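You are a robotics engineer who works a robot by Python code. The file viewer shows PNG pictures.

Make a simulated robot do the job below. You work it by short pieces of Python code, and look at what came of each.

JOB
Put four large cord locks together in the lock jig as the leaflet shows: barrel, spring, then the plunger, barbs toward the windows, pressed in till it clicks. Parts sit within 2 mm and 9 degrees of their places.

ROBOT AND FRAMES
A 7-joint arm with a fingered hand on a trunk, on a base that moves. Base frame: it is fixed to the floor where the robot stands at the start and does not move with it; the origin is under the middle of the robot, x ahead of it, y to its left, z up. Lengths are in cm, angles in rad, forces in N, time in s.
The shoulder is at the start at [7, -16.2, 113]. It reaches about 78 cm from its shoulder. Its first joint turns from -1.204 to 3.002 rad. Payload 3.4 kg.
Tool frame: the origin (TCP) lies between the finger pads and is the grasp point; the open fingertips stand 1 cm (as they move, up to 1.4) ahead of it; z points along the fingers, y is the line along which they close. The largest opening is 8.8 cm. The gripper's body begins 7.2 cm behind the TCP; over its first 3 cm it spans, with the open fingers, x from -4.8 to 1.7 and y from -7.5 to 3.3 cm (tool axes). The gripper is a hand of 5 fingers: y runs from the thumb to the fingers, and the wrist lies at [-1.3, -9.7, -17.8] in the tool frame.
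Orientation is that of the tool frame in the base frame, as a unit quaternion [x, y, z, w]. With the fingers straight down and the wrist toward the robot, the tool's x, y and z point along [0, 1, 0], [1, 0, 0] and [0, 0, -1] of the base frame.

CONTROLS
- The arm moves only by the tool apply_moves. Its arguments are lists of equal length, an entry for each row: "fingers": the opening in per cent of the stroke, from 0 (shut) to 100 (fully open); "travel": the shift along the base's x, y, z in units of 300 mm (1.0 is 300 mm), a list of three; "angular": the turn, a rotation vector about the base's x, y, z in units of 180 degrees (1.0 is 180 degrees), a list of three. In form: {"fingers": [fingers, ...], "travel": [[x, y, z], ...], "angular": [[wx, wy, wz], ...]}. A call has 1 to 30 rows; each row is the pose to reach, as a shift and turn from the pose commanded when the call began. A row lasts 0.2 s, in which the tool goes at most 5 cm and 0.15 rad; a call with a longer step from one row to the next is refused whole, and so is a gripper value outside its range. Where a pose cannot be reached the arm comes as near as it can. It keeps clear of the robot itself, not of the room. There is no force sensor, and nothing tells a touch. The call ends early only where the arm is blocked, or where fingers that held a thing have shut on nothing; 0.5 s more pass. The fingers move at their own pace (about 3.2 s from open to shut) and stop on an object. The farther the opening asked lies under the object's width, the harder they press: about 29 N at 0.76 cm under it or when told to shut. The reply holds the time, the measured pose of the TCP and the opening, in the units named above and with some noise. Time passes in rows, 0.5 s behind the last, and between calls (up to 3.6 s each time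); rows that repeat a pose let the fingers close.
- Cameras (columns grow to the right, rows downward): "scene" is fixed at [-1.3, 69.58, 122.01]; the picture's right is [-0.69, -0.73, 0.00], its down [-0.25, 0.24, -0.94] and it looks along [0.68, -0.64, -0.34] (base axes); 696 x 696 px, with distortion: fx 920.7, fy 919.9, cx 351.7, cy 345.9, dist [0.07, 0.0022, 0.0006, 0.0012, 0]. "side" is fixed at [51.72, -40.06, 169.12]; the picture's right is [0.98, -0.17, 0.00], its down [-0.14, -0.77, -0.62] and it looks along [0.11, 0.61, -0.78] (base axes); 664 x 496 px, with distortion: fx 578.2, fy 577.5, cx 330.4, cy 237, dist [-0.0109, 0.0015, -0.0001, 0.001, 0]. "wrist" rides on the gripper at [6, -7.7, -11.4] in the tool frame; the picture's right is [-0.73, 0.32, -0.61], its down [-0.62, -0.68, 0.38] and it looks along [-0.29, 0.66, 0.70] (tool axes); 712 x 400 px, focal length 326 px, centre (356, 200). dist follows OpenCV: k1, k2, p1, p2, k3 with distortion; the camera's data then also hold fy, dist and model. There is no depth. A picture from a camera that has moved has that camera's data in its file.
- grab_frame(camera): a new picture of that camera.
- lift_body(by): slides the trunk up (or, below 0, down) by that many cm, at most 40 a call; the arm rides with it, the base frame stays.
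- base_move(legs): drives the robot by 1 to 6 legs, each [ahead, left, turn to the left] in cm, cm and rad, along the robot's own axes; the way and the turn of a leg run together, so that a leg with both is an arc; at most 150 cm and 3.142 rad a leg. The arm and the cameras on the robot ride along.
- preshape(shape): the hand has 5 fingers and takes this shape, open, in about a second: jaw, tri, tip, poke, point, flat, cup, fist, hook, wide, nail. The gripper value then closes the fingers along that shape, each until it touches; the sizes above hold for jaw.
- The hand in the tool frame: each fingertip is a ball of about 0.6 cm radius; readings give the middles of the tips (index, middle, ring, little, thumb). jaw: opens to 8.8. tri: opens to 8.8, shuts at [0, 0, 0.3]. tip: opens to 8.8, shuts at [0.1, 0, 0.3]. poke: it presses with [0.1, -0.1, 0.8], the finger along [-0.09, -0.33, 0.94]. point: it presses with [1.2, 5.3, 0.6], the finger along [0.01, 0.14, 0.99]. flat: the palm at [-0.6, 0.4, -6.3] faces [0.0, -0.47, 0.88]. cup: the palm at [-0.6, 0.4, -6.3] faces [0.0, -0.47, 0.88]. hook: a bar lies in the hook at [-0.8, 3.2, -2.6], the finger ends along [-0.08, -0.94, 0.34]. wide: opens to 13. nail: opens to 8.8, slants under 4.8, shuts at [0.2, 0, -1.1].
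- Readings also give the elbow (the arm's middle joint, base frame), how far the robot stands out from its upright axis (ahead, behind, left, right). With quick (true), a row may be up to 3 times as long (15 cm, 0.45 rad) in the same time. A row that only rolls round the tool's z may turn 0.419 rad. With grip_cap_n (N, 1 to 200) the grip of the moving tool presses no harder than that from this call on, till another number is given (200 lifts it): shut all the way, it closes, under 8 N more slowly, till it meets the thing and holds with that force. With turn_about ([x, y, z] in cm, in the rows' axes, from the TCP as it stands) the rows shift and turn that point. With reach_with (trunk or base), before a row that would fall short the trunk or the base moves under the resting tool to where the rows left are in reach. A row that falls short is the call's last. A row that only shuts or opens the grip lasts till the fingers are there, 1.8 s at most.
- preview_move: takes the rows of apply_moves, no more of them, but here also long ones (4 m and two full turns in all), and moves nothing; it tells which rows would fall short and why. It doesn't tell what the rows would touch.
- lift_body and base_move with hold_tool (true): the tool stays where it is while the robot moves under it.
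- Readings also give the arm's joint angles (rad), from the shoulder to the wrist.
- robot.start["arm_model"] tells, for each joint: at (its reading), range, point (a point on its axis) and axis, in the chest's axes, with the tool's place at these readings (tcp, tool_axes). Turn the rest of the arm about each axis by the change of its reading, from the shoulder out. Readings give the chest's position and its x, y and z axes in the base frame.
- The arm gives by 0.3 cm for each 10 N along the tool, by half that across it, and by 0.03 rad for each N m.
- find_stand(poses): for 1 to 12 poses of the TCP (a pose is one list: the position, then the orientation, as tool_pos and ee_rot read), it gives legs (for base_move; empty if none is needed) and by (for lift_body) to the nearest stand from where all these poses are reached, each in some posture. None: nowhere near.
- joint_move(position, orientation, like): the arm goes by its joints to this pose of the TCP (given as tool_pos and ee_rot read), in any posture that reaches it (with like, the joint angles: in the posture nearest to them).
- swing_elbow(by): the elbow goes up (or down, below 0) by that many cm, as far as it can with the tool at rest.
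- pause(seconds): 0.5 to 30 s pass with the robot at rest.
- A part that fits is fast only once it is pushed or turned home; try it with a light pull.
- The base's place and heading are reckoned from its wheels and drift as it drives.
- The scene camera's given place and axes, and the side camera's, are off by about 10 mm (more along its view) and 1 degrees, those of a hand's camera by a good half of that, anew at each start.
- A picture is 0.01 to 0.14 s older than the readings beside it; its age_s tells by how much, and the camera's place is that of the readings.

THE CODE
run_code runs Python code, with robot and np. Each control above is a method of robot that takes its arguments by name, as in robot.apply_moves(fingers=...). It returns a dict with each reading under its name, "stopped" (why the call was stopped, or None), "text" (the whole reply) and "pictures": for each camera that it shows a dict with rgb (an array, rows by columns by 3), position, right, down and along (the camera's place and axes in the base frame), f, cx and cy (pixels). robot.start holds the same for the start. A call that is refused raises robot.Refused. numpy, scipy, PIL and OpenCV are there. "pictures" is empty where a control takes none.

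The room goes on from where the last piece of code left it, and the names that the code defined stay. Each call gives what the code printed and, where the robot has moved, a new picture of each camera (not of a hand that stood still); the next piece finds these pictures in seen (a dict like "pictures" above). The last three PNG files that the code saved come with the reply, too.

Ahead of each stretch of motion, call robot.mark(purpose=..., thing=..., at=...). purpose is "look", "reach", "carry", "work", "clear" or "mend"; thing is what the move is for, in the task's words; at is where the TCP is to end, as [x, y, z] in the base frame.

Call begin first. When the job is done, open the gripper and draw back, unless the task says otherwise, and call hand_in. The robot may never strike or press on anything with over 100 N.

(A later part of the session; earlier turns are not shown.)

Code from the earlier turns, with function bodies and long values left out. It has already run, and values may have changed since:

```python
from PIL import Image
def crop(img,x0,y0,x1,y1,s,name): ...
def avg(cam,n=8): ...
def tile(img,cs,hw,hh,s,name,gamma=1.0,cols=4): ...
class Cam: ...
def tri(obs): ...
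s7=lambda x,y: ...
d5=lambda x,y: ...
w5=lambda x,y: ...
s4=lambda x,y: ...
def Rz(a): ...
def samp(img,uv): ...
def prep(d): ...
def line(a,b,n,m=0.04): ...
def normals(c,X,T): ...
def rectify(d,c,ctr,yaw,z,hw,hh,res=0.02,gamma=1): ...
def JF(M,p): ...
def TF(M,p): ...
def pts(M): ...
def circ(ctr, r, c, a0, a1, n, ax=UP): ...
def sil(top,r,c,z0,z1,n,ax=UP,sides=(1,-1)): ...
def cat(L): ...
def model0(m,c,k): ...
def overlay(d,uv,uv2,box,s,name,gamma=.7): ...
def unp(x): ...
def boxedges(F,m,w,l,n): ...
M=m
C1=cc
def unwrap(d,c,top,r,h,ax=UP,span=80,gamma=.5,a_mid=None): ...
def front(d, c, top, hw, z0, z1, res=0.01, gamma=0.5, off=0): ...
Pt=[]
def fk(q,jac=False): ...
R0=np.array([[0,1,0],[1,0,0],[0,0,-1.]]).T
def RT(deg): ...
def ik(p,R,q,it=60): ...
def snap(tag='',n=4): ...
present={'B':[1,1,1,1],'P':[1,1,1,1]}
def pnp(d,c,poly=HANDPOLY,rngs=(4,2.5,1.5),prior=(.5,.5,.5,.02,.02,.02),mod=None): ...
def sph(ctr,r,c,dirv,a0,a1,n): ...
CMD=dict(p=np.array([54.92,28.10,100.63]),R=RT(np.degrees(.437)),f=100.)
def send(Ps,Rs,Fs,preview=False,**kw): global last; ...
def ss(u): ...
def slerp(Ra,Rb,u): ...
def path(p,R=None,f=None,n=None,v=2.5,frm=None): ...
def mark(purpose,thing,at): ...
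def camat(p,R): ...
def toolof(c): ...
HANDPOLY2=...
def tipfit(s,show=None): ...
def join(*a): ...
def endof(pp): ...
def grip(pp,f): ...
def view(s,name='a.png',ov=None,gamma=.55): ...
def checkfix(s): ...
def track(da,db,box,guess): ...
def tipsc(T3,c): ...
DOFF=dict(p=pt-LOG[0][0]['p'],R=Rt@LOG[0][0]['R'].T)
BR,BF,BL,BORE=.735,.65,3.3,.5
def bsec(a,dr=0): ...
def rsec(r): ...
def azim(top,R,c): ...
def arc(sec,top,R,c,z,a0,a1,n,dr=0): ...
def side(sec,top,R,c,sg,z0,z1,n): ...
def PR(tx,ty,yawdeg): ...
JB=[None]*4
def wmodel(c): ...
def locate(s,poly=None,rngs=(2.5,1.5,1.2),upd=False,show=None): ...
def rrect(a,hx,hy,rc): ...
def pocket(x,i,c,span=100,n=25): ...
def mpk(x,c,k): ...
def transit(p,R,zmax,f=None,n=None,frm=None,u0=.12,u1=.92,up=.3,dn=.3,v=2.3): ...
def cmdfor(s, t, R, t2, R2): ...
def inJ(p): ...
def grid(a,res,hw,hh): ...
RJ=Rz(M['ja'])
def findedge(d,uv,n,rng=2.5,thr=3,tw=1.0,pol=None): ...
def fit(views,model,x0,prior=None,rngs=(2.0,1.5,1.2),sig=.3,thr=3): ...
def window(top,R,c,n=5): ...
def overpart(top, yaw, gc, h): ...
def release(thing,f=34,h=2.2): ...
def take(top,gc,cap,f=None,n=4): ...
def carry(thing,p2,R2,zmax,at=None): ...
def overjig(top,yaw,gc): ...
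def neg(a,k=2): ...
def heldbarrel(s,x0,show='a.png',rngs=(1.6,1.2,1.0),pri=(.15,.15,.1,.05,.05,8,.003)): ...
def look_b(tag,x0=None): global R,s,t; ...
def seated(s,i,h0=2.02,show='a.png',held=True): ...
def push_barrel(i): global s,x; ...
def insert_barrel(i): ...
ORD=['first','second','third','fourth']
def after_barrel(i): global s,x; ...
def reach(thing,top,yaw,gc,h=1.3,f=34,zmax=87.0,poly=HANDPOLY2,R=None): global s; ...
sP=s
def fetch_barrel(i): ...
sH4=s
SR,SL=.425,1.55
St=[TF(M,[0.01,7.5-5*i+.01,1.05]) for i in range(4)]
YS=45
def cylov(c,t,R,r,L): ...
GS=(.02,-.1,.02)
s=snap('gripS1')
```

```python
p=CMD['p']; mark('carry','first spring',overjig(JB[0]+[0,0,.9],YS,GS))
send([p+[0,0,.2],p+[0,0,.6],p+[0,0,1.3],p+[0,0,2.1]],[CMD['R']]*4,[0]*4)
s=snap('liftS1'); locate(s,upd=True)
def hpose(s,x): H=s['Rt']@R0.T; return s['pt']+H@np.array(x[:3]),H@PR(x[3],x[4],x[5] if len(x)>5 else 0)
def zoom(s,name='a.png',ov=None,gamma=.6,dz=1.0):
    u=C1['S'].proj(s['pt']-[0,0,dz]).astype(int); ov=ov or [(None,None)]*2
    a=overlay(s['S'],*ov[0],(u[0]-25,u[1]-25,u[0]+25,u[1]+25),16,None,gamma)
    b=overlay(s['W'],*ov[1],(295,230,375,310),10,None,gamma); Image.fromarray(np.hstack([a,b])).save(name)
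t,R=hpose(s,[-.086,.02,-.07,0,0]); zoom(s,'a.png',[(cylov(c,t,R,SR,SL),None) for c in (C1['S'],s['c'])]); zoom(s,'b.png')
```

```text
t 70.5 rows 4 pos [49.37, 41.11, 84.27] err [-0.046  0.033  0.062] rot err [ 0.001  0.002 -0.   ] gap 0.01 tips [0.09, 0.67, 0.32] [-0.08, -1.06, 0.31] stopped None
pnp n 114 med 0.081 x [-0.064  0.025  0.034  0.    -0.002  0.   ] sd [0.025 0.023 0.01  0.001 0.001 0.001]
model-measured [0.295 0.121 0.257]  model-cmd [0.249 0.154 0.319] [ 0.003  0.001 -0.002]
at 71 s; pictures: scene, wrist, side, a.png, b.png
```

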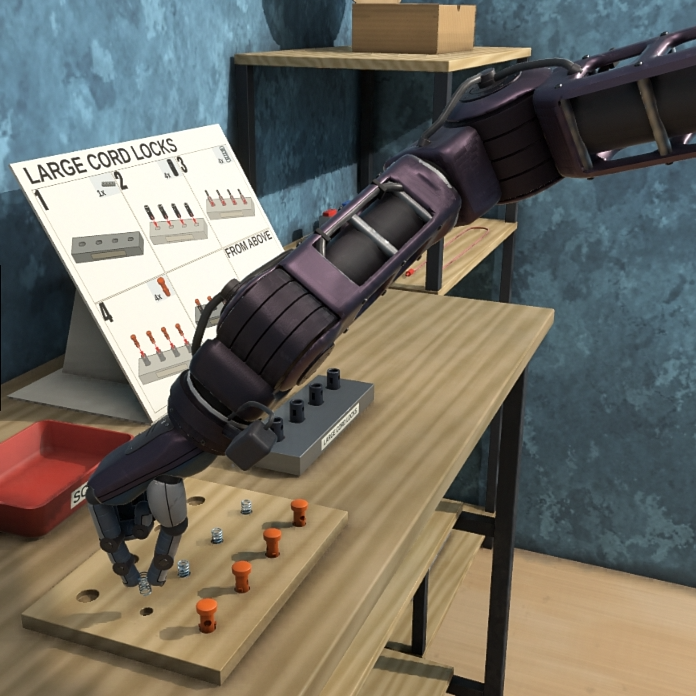

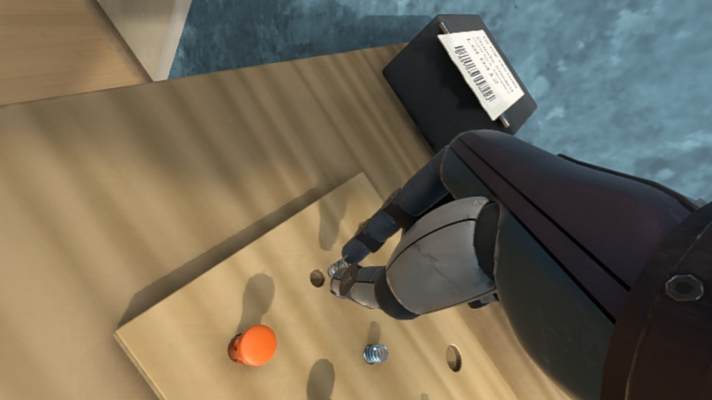

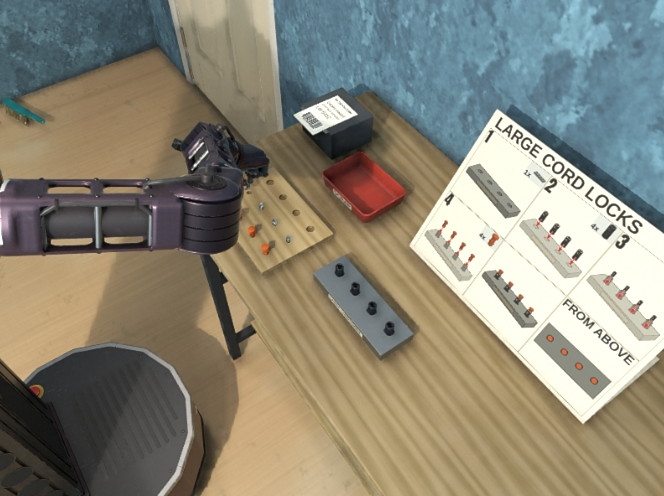

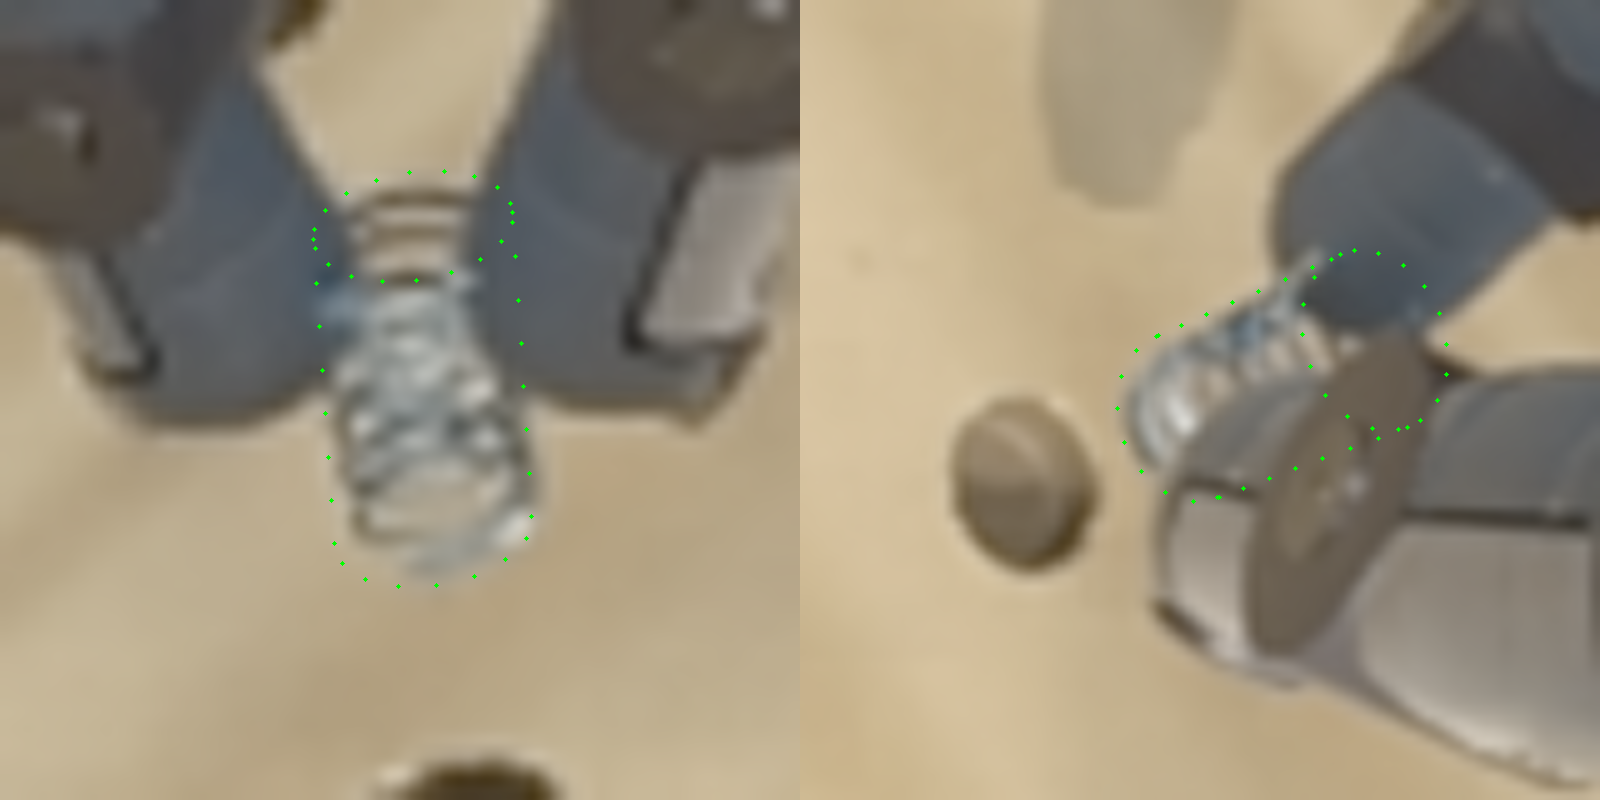

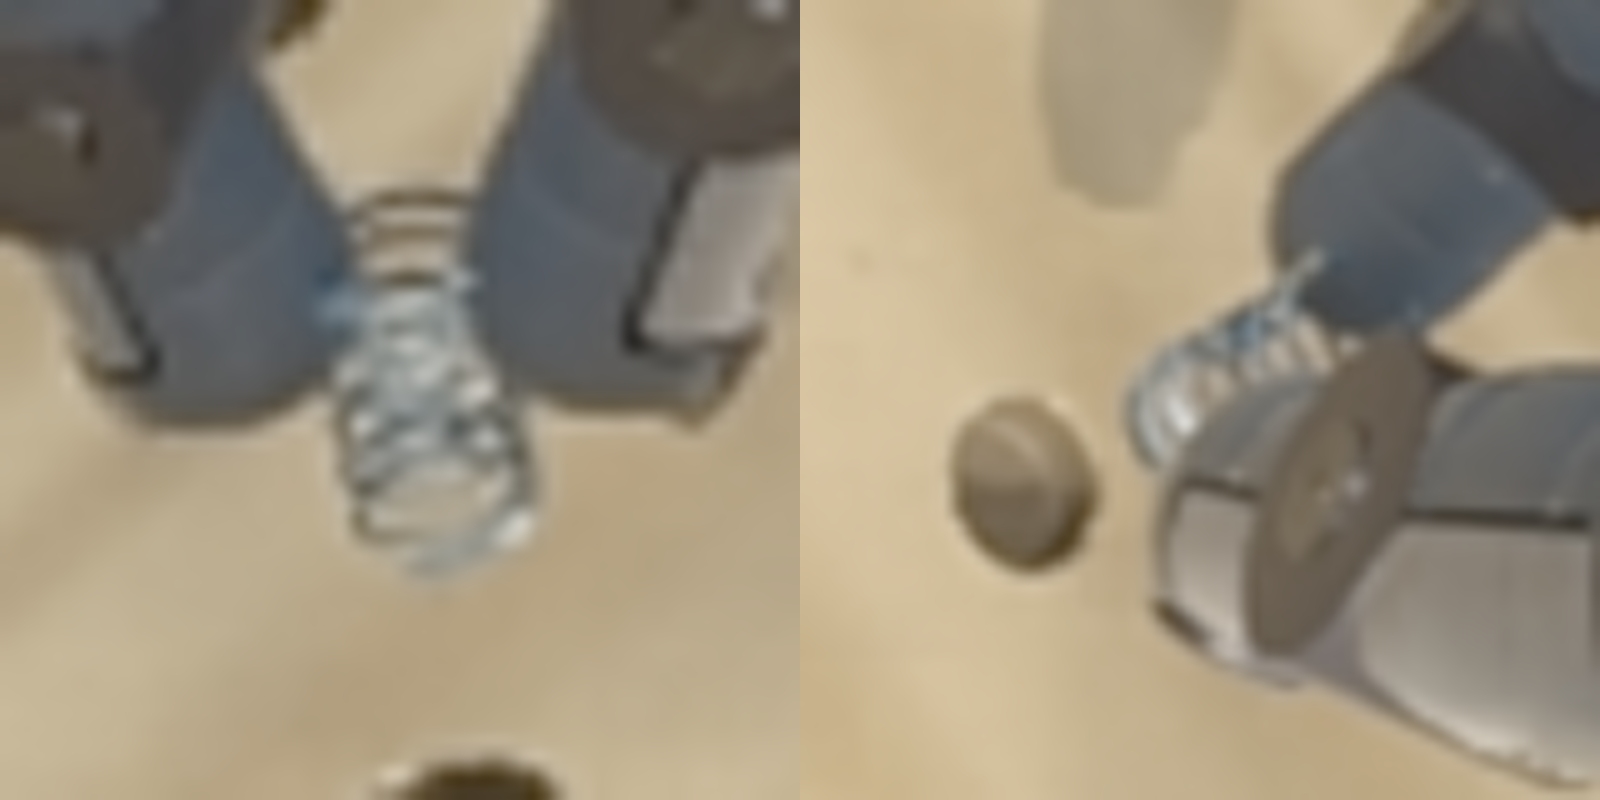

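```python
SR,SL=.41,1.5
xs=[-.11,.01,-.09,0,.015]
OFFJ=np.array([.17,.12,.3])
t,R=hpose(s,xs); gb=s['Rt'].T@(t-SL*R[:,2]-s['pt']); print(gb)
p2=overjig(JB[0]+[0,0,.4],YS,gb)
pp=transit(p2,RT(YS),87.0,u0=0,up=.45,dn=.25); send(*pp)
DOFF.update(p=OFFJ,R=np.eye(3))
def wmodel(c):
    J=boxedges(JF,M,3.5,10,80); T=boxedges(TF,M,8,11,80); L=list(J.values())+list(T.values())
    for i in range(4):
        if present['P'][i]: L+=[circ(Pt[i]-[0,0,.03],.685,c,100,260,10)]
        else: L+=[circ(TF(M,[-5,7.5-5*i,0]),.56,c,-70,70,8)]
        L+=[circ(TF(M,[5,7.5-5*i,0]),.82,c,-60,60,8)]
        R=Rz(M['ja']+.04); L+=[side(bsec,JB[i],R,c,1,.2,1.6,6),side(bsec,JB[i],R,c,-1,.2,1.6,6)]
    return cat(L)
def springov(s,xs,i,name='a.png'):
    t,R=hpose(s,xs); zoom(s,name,[(cylov(c,t,R,SR,SL),c.proj(cat([arc(rsec(BORE),JB[i],RJ,c,0,0,340,18),arc(bsec,JB[i],RJ,c,0.02,0,345,24)])[0])) for c in (C1['S'],s['c'])],dz=1.3)
    print('top-bore',RJ.T@(t-JB[i]),'bottom-bore',RJ.T@(t-SL*R[:,2]-JB[i])); return t,R
s=snap('springH1'); locate(s,upd=True,rngs=(4,2.5,1.5,1.2)); t,R=springov(s,xs,0); zoom(s,'b.png',dz=1.3)
```

```text
[ 0.01  -0.132  1.59 ]
t 73.6 rows 13 pos [63.63, 17.79, 86.21] err [-0.106 -0.041  0.124] rot err [ 0.001  0.002 -0.   ] gap 0.01 tips [0.09, 0.67, 0.32] [0.03, -0.93, 0.27] stopped None
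pnp n 197 med 0.099 x [ 0.051  0.045  0.03   0.001  0.001 -0.003] sd [0.019 0.014 0.01  0.001 0.001 0.   ]
model-measured [0.31  0.113 0.15 ]  model-cmd [0.204 0.072 0.273] [ 0.001  0.002 -0.002]
top-bore [ 0.032 -0.05   1.873] bottom-bore [ 0.009 -0.054  0.374]
at 74 s; pictures: scene, wrist, side, a.png, b.png
```

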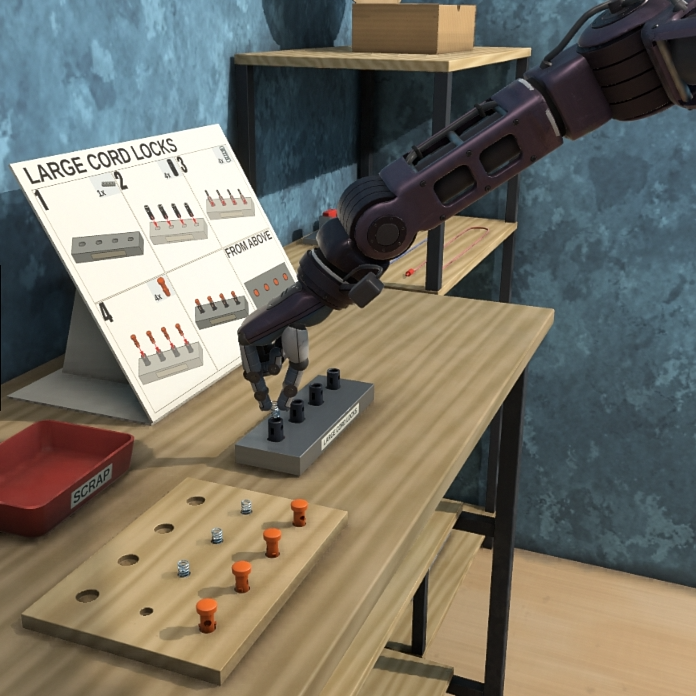

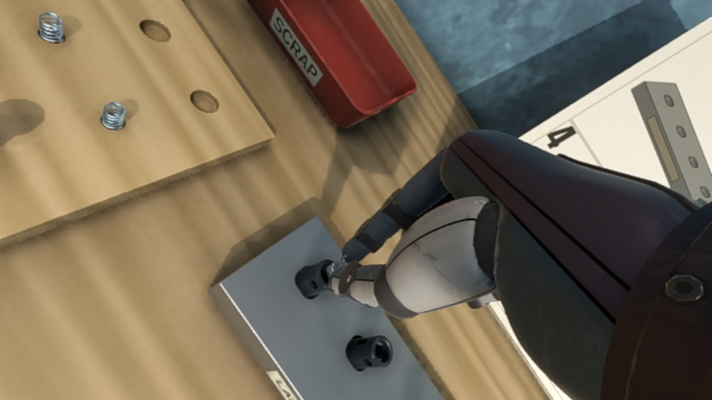

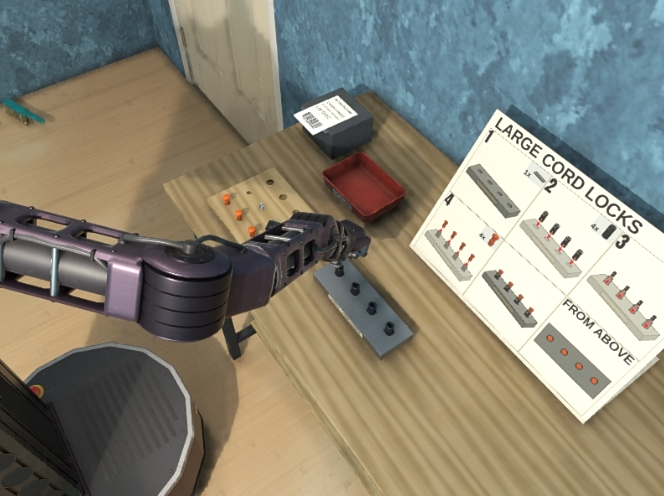

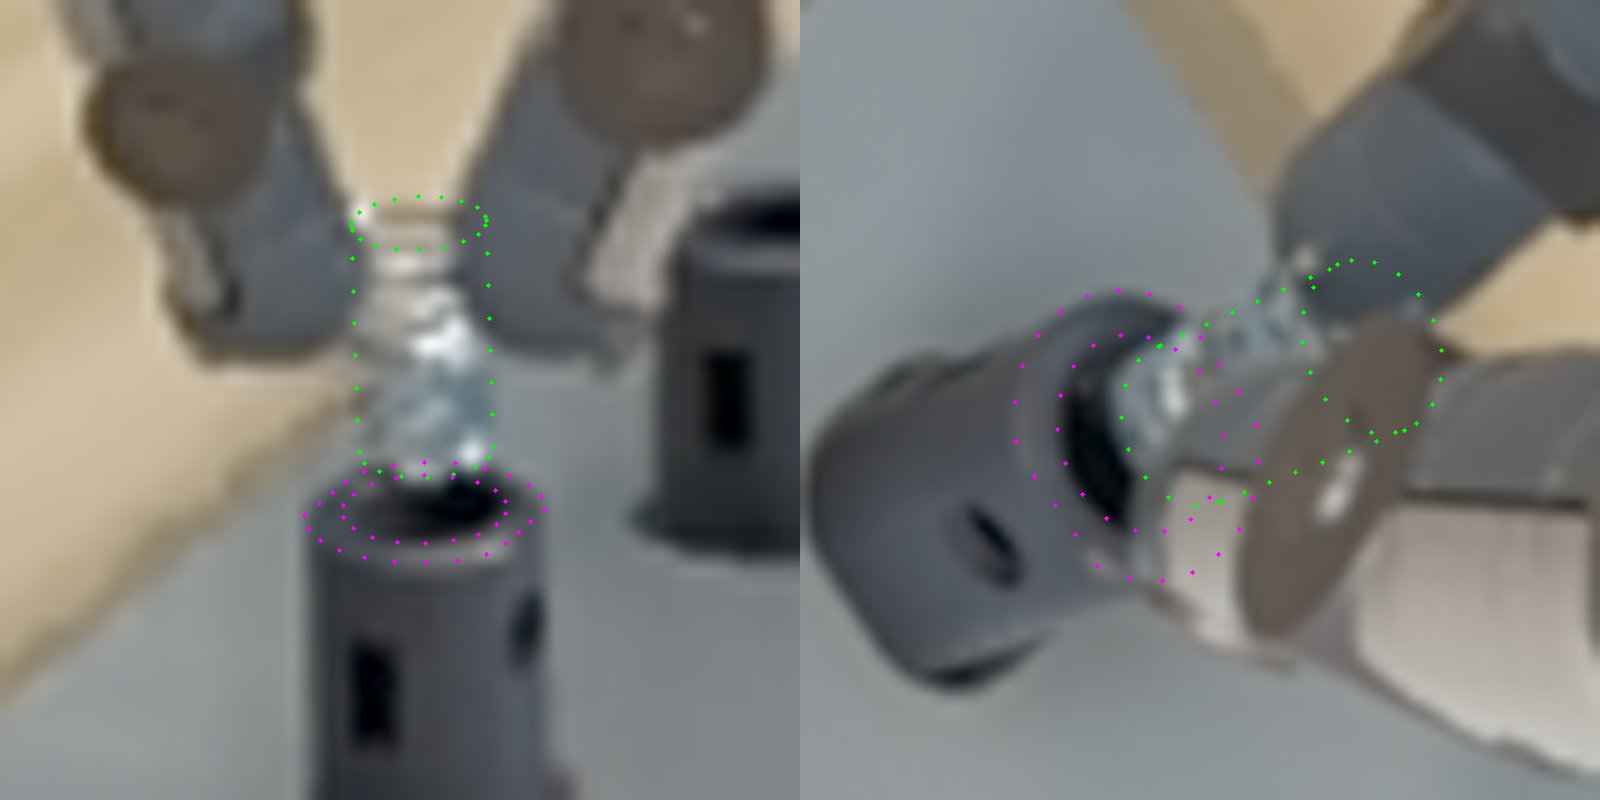

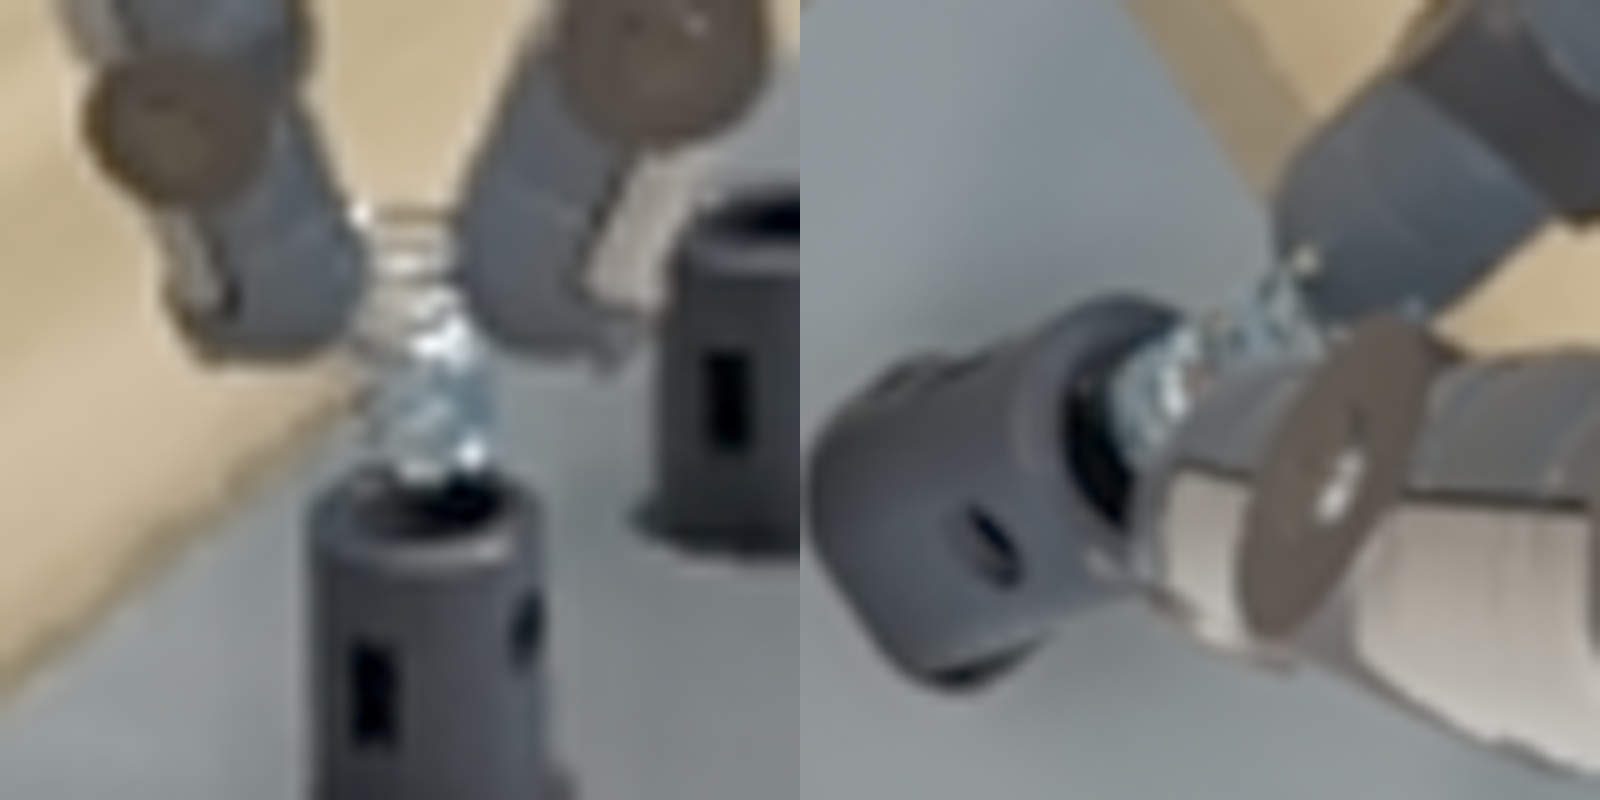

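```python
pp=path(CMD['p']+RJ@[0,.01,-.95],n=4); mark('carry','first spring',pp[0][-1]); send(*pp)
s=snap('springIn1'); locate(s,upd=True); xs=[-.10,.05,-.09,0,.015]; t,R=springov(s,xs,0)
```

```text
t 74.8 rows 4 pos [63.7, 17.77, 85.26] err [-0.032 -0.07   0.124] rot err [ 0.001  0.002 -0.   ] gap 0.01 tips [0.09, 0.67, 0.32] [0.03, -0.93, 0.27] stopped None
pnp n 191 med 0.084 x [ 0.03  -0.038  0.051 -0.    -0.    -0.   ] sd [0.016 0.012 0.008 0.001 0.001 0.   ]
model-measured [0.298 0.186 0.15 ]  model-cmd [0.266 0.116 0.274] [ 0.002  0.002 -0.002]
top-bore [0.102 0.016 0.924] bottom-bore [ 0.079  0.011 -0.576]
at 75 s; pictures: scene, wrist, side, a.png
```

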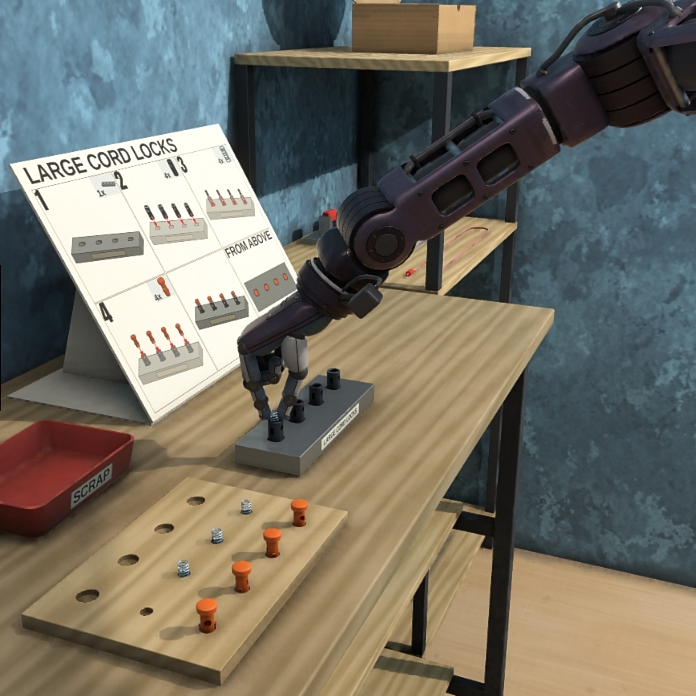

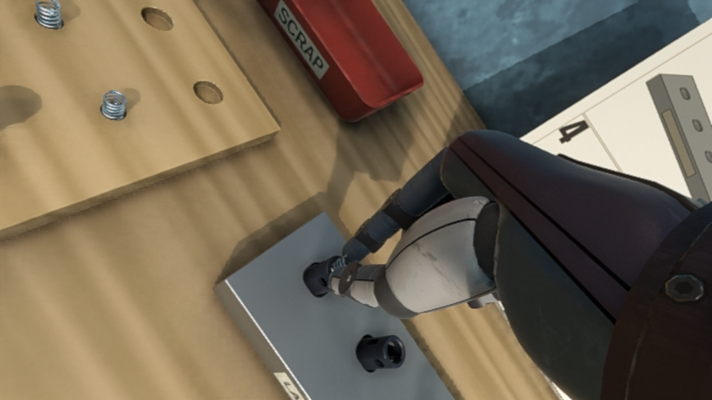

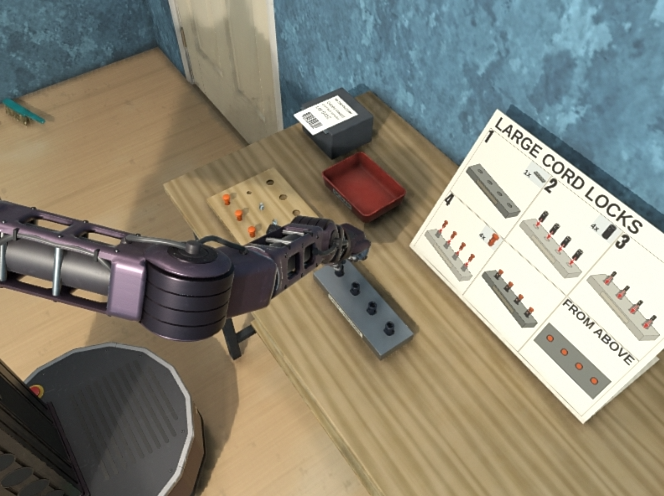

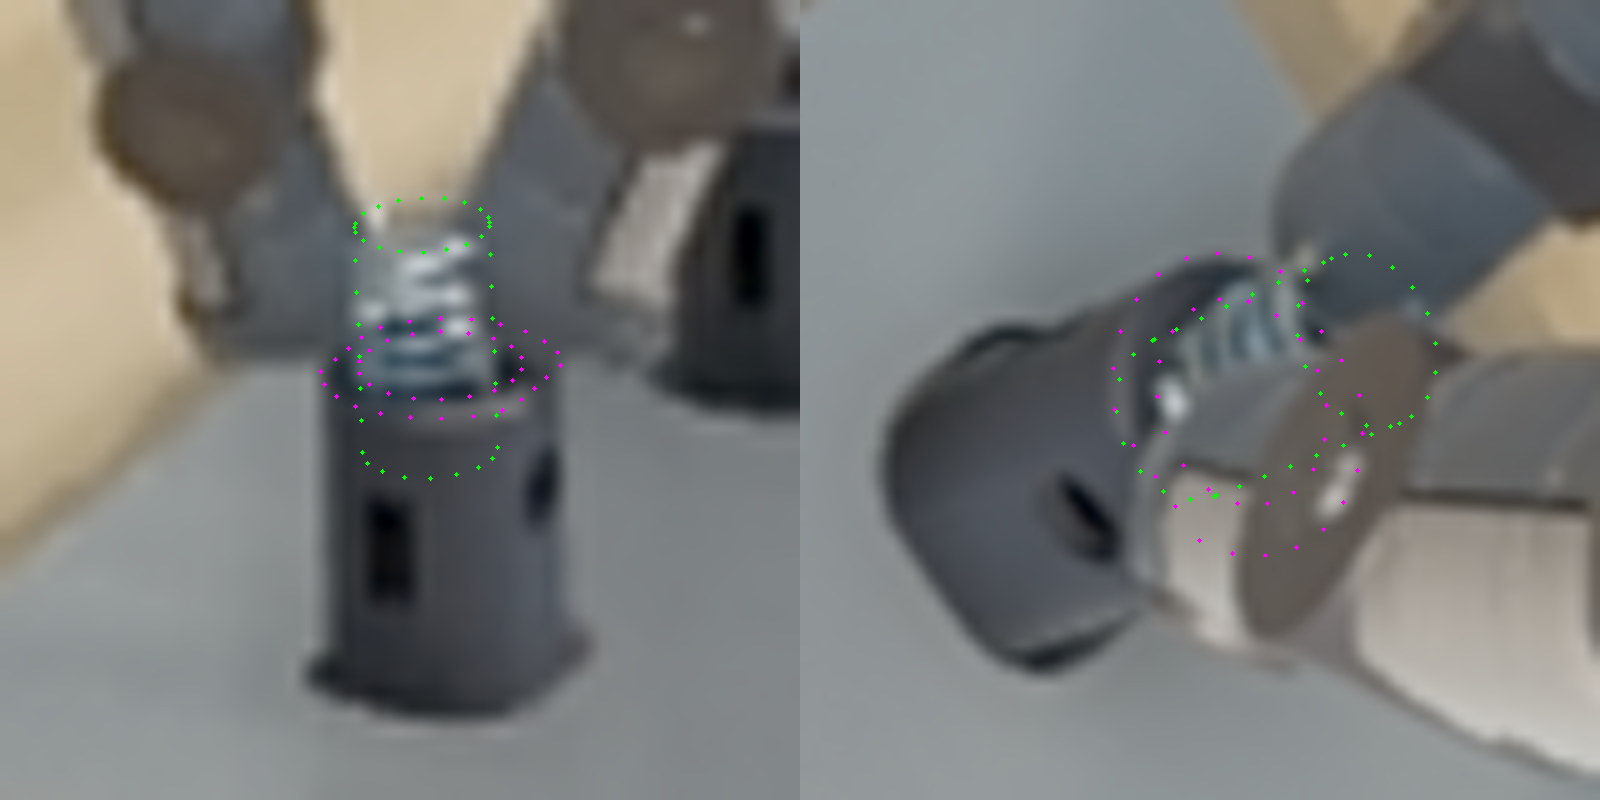

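```python
release('first spring',28,1.0)
s=snap('springRel1'); locate(s,HANDPOLY2,upd=True); zoom(s,'a.png',dz=2.5,gamma=.5)
```

```text
t 77.0 rows 4 pos [63.69, 17.75, 86.33] err [-0.042 -0.09   0.194] rot err [ 0.001  0.002 -0.   ] gap 2.59 tips [-0.04, 1.86, 0.24] [0.05, -1.93, 0.25] stopped None
pnp n 218 med 0.078 x [-0.044  0.016 -0.075  0.001 -0.001  0.   ] sd [0.018 0.013 0.009 0.001 0.001 0.   ]
model-measured [0.231 0.173 0.105]  model-cmd [0.19  0.082 0.298] [ 0.001  0.001 -0.002]
at 77 s; pictures: scene, wrist, side, a.png
```

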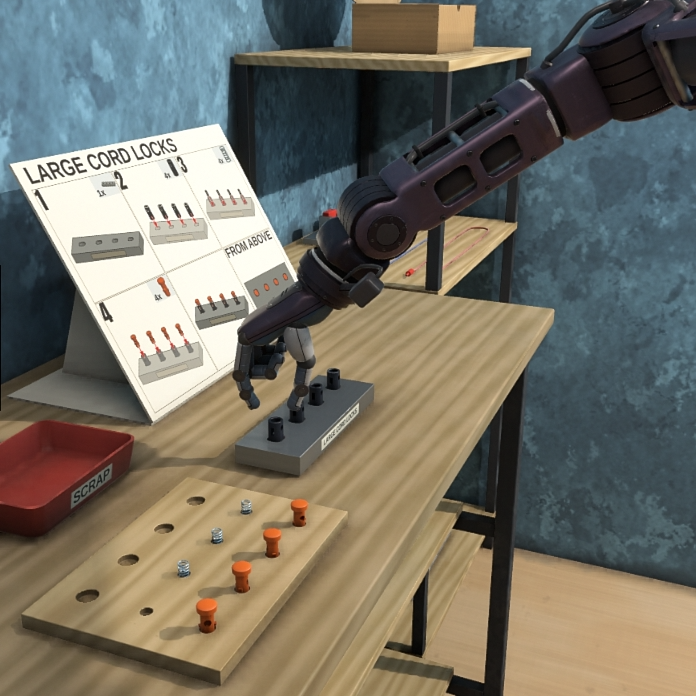

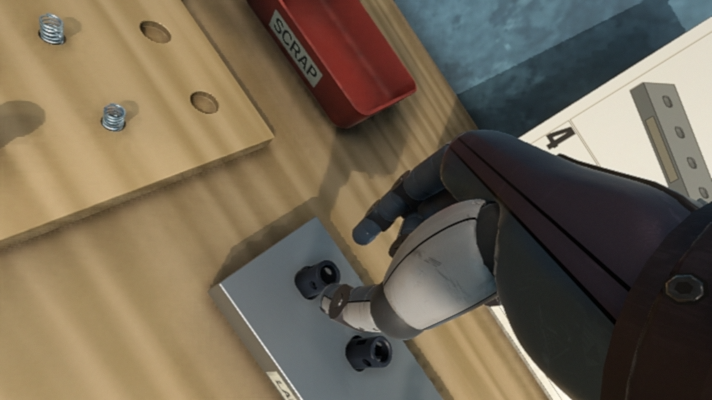

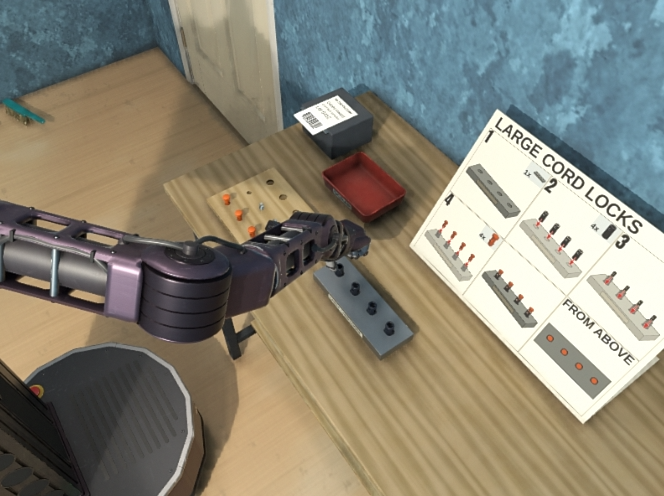

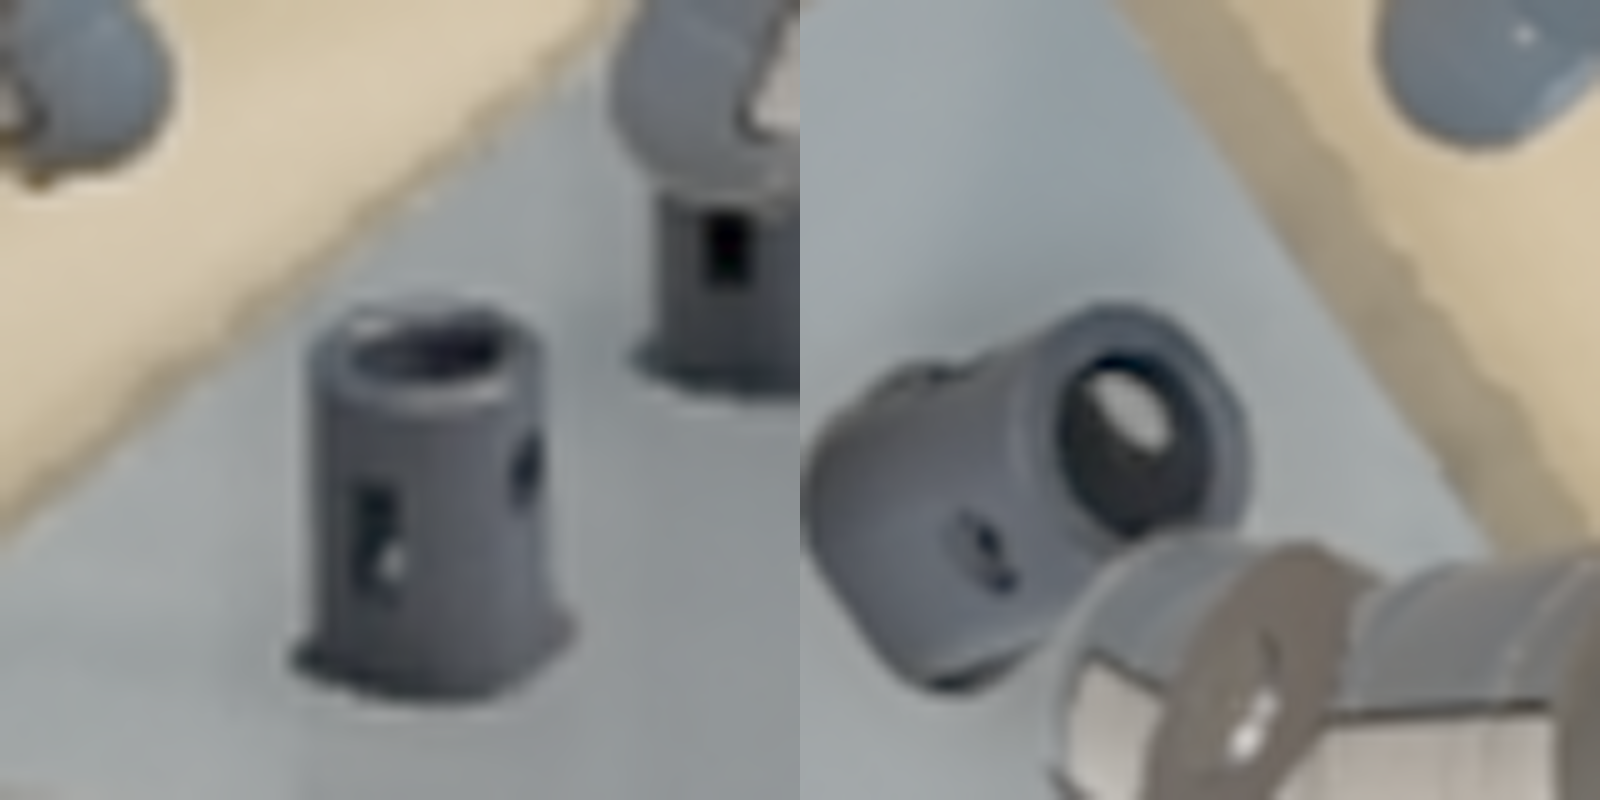

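```python
OFFT=np.array([.26,.15,.32])
def fetch_spring(i,offj):
    global s,t,R,OFFJ
    reach(ORD[i]+' spring',St[i],YS,GS,h=1.6,f=28,zmax=86.3)
    view(s,'c.png',[(cylov(c,St[i],np.eye(3),SR,1.0),None) for c in (C1['S'],s['c'])])
    assert np.linalg.norm(s['Rt'].T@(St[i]-s['pt'])-[GS[0],GS[1],1.6])<.2
    r=take(St[i],(.03,-.1,0.),4); tp=np.array(r['fingertips']); assert 1.42<tp[0,1]-tp[4,1]<2.1
    OFFJ=np.array(offj); p2=overjig(JB[i]+[0,0,.4],YS,[.04,-.12,1.59])
    carry(ORD[i]+' spring',p2,RT(YS),87.0,p2-[0,0,.95])
    DOFF.update(p=OFFJ,R=np.eye(3))
    s=snap('springH%d'%i); locate(s,upd=True,rngs=(4,2.5,1.5,1.2)); t,R=springov(s,xs,i); zoom(s,'b.png',dz=1.3)
xs=[-.10,.04,-.09,0,.015]
fetch_spring(1,[.18,.08,.28])
```

```text
t 79.5 rows 11 pos [51.33, 36.57, 83.8] err [-0.174  0.017  0.109] rot err [ 0.001  0.002 -0.   ] gap 2.59 tips [-0.04, 1.86, 0.24] [0.05, -1.93, 0.25] stopped None
[1.292, 0.578, -1.859, 1.674, 0.613, -0.822, 1.218]
pnp n 167 med 0.09 x [ 0.04  -0.034 -0.074  0.     0.001 -0.004] sd [0.015 0.01  0.005 0.001 0.001 0.   ]
model-measured [0.389 0.138 0.279]  model-cmd [0.216 0.155 0.388] [ 0.002  0.002 -0.002]
top in tool [-0.021 -0.072  1.668]
t 82.0 rows 5 pos [51.41, 36.55, 82.18] err [-0.145  0.009  0.157] rot err [ 0.003  0.001 -0.   ] gap 0.05 tips [0.11, 0.73, 0.42] [-0.05, -0.99, 0.31] stopped None
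t 86.1 rows 18 pos [65.67, 13.39, 86.27] err [-0.045 -0.044  0.169] rot err [ 0.001  0.002 -0.   ] gap 0.0 tips [0.11, 0.73, 0.42] [-0.02, -0.88, 0.25] stopped None
pnp n 215 med 0.087 x [-0.017 -0.072 -0.029  0.002 -0.002 -0.002] sd [0.016 0.017 0.011 0.001 0.001 0.   ]
model-measured [0.209 0.145 0.155]  model-cmd [0.163 0.101 0.324] [-0.    -0.001 -0.004]
top-bore [0.012 0.033 1.944] bottom-bore [-0.008  0.025  0.444]
at 86 s; pictures: scene, wrist, side, c.png, a.png, b.png
```

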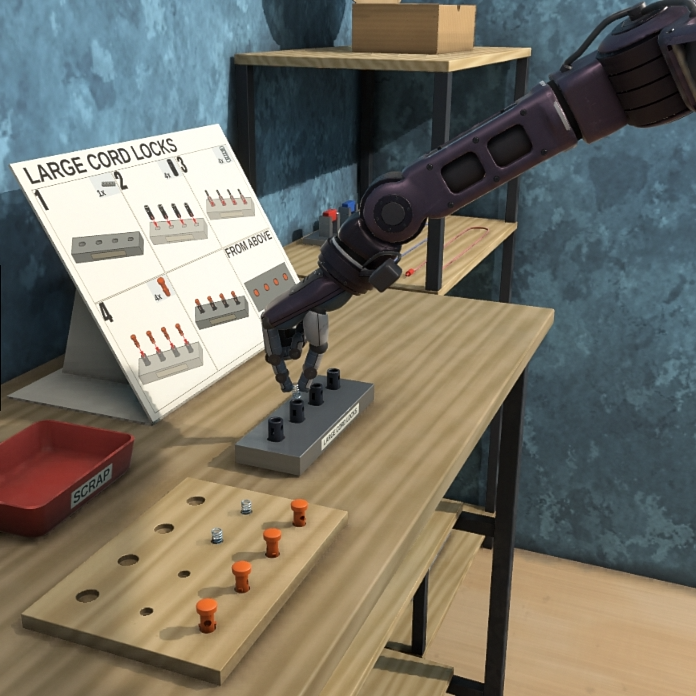

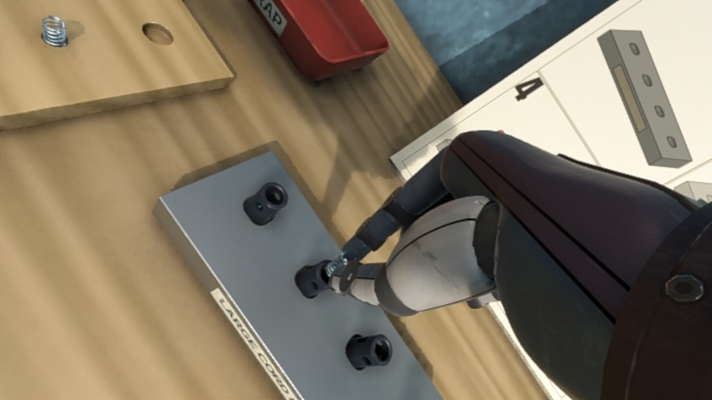

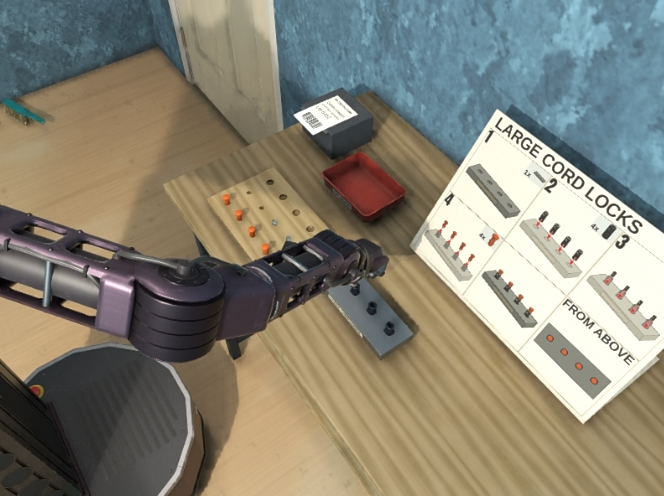

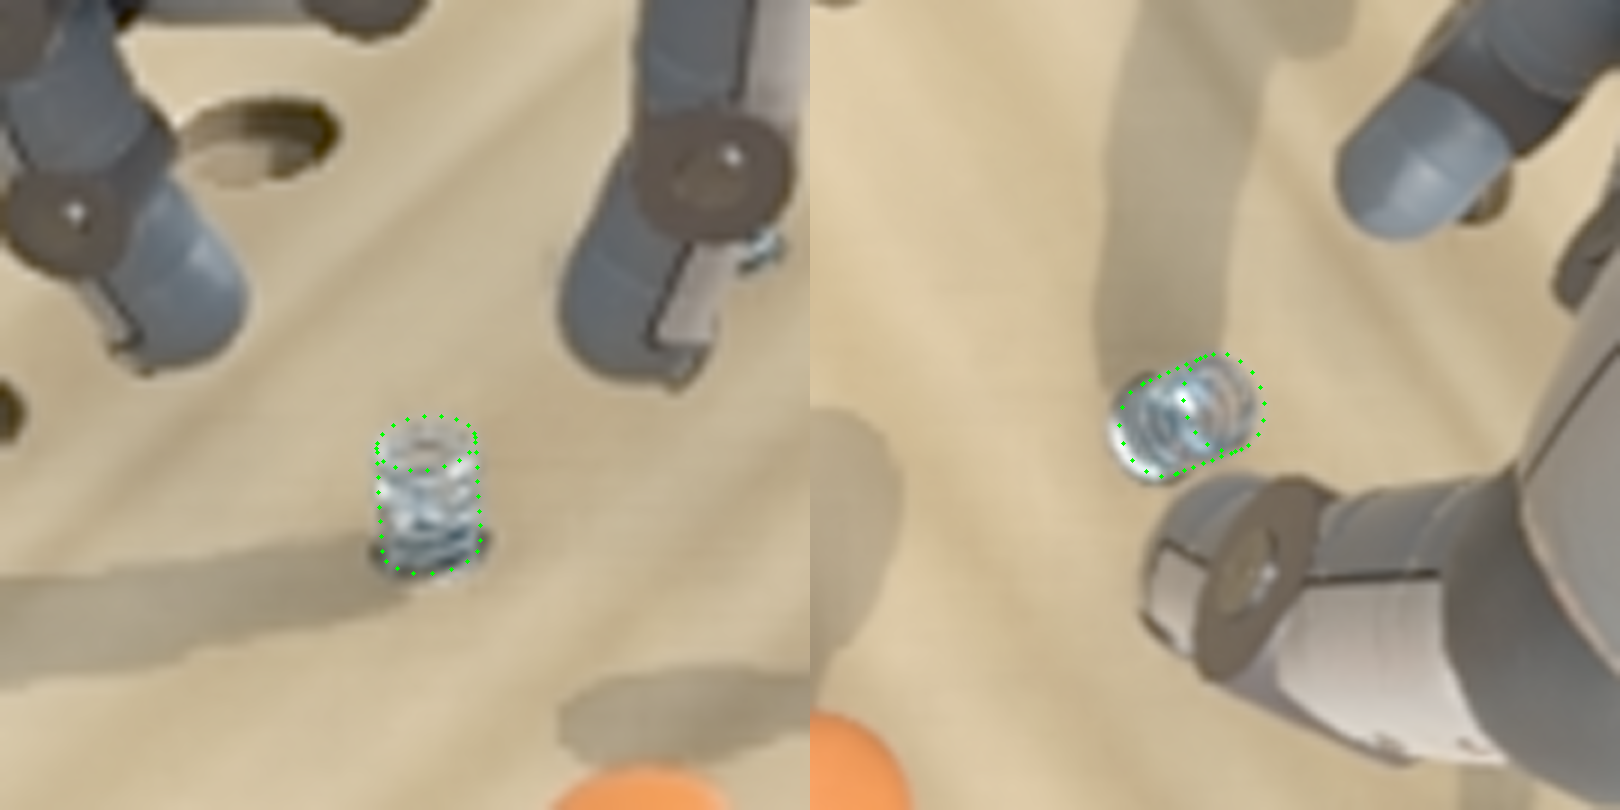

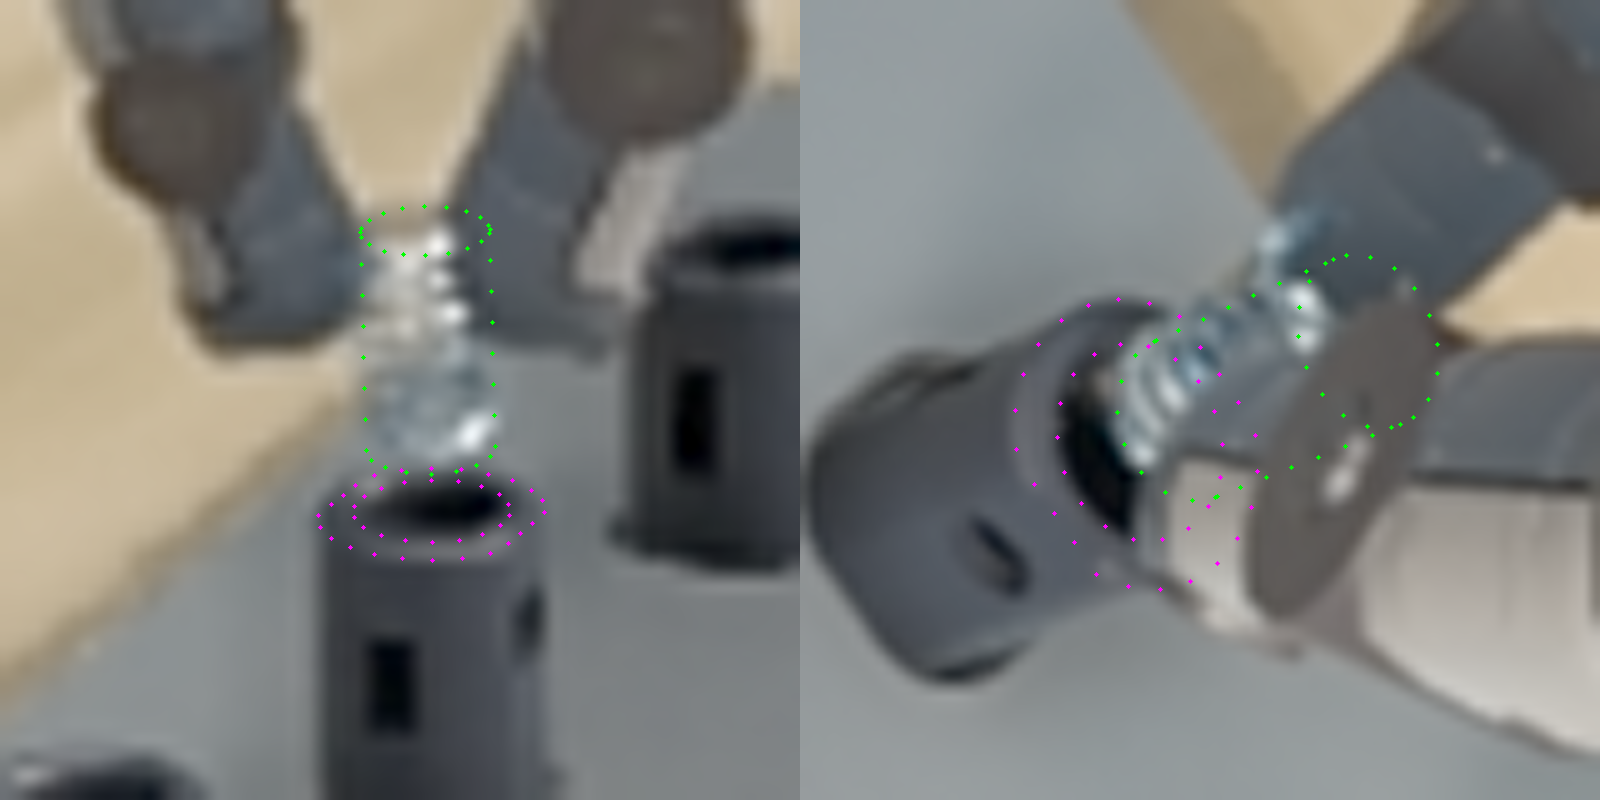

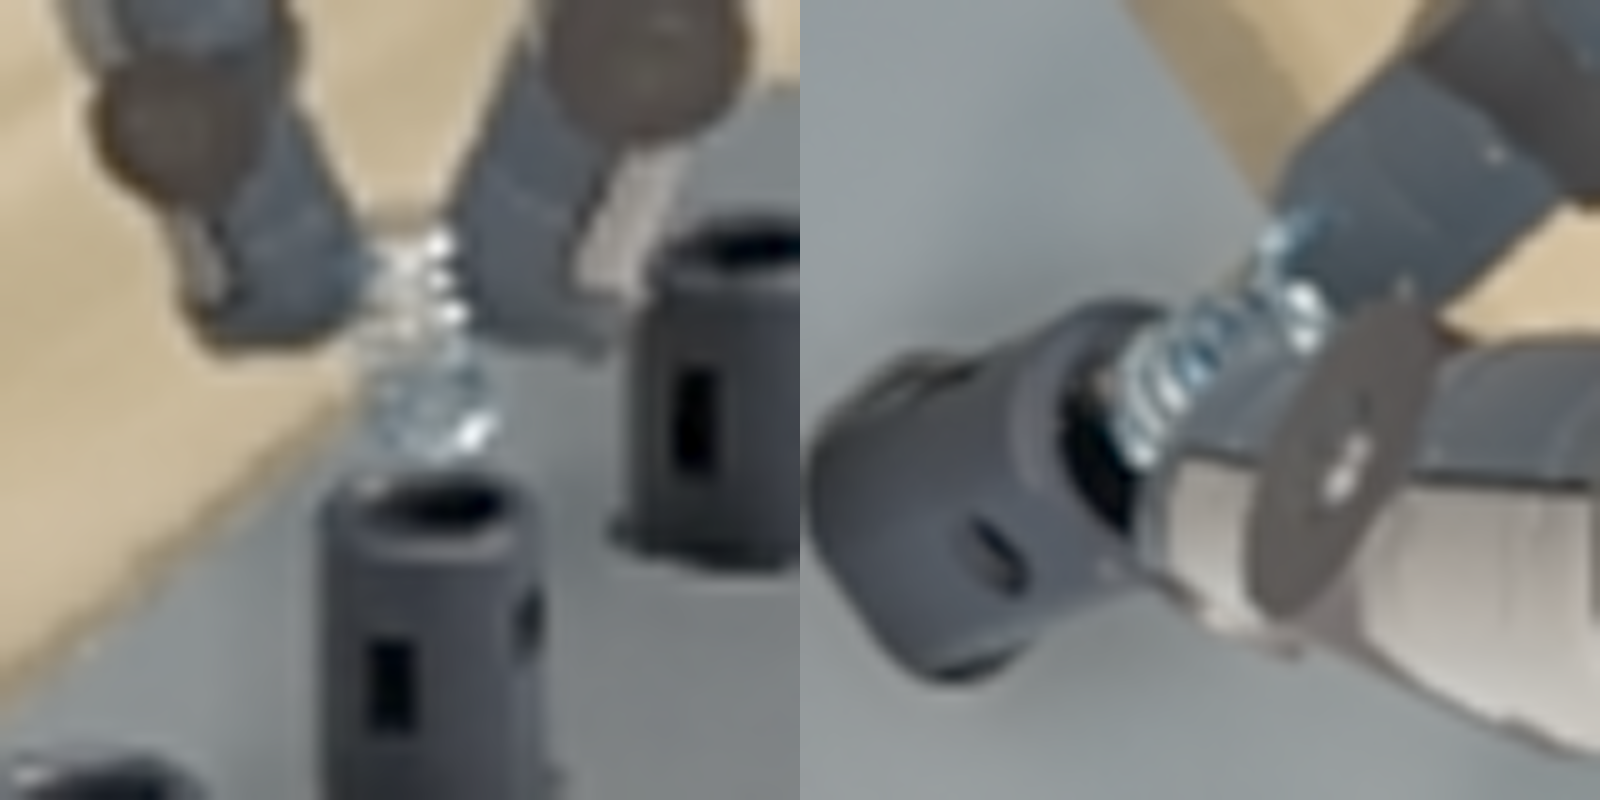

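```python
t,R=springov(s,[-.05,.27,-.08,-.085,.04],1)
```

```text
top-bore [-0.02   0.267  1.954] bottom-bore [-0.032  0.125  0.461]
at 86 s; pictures: a.png
```

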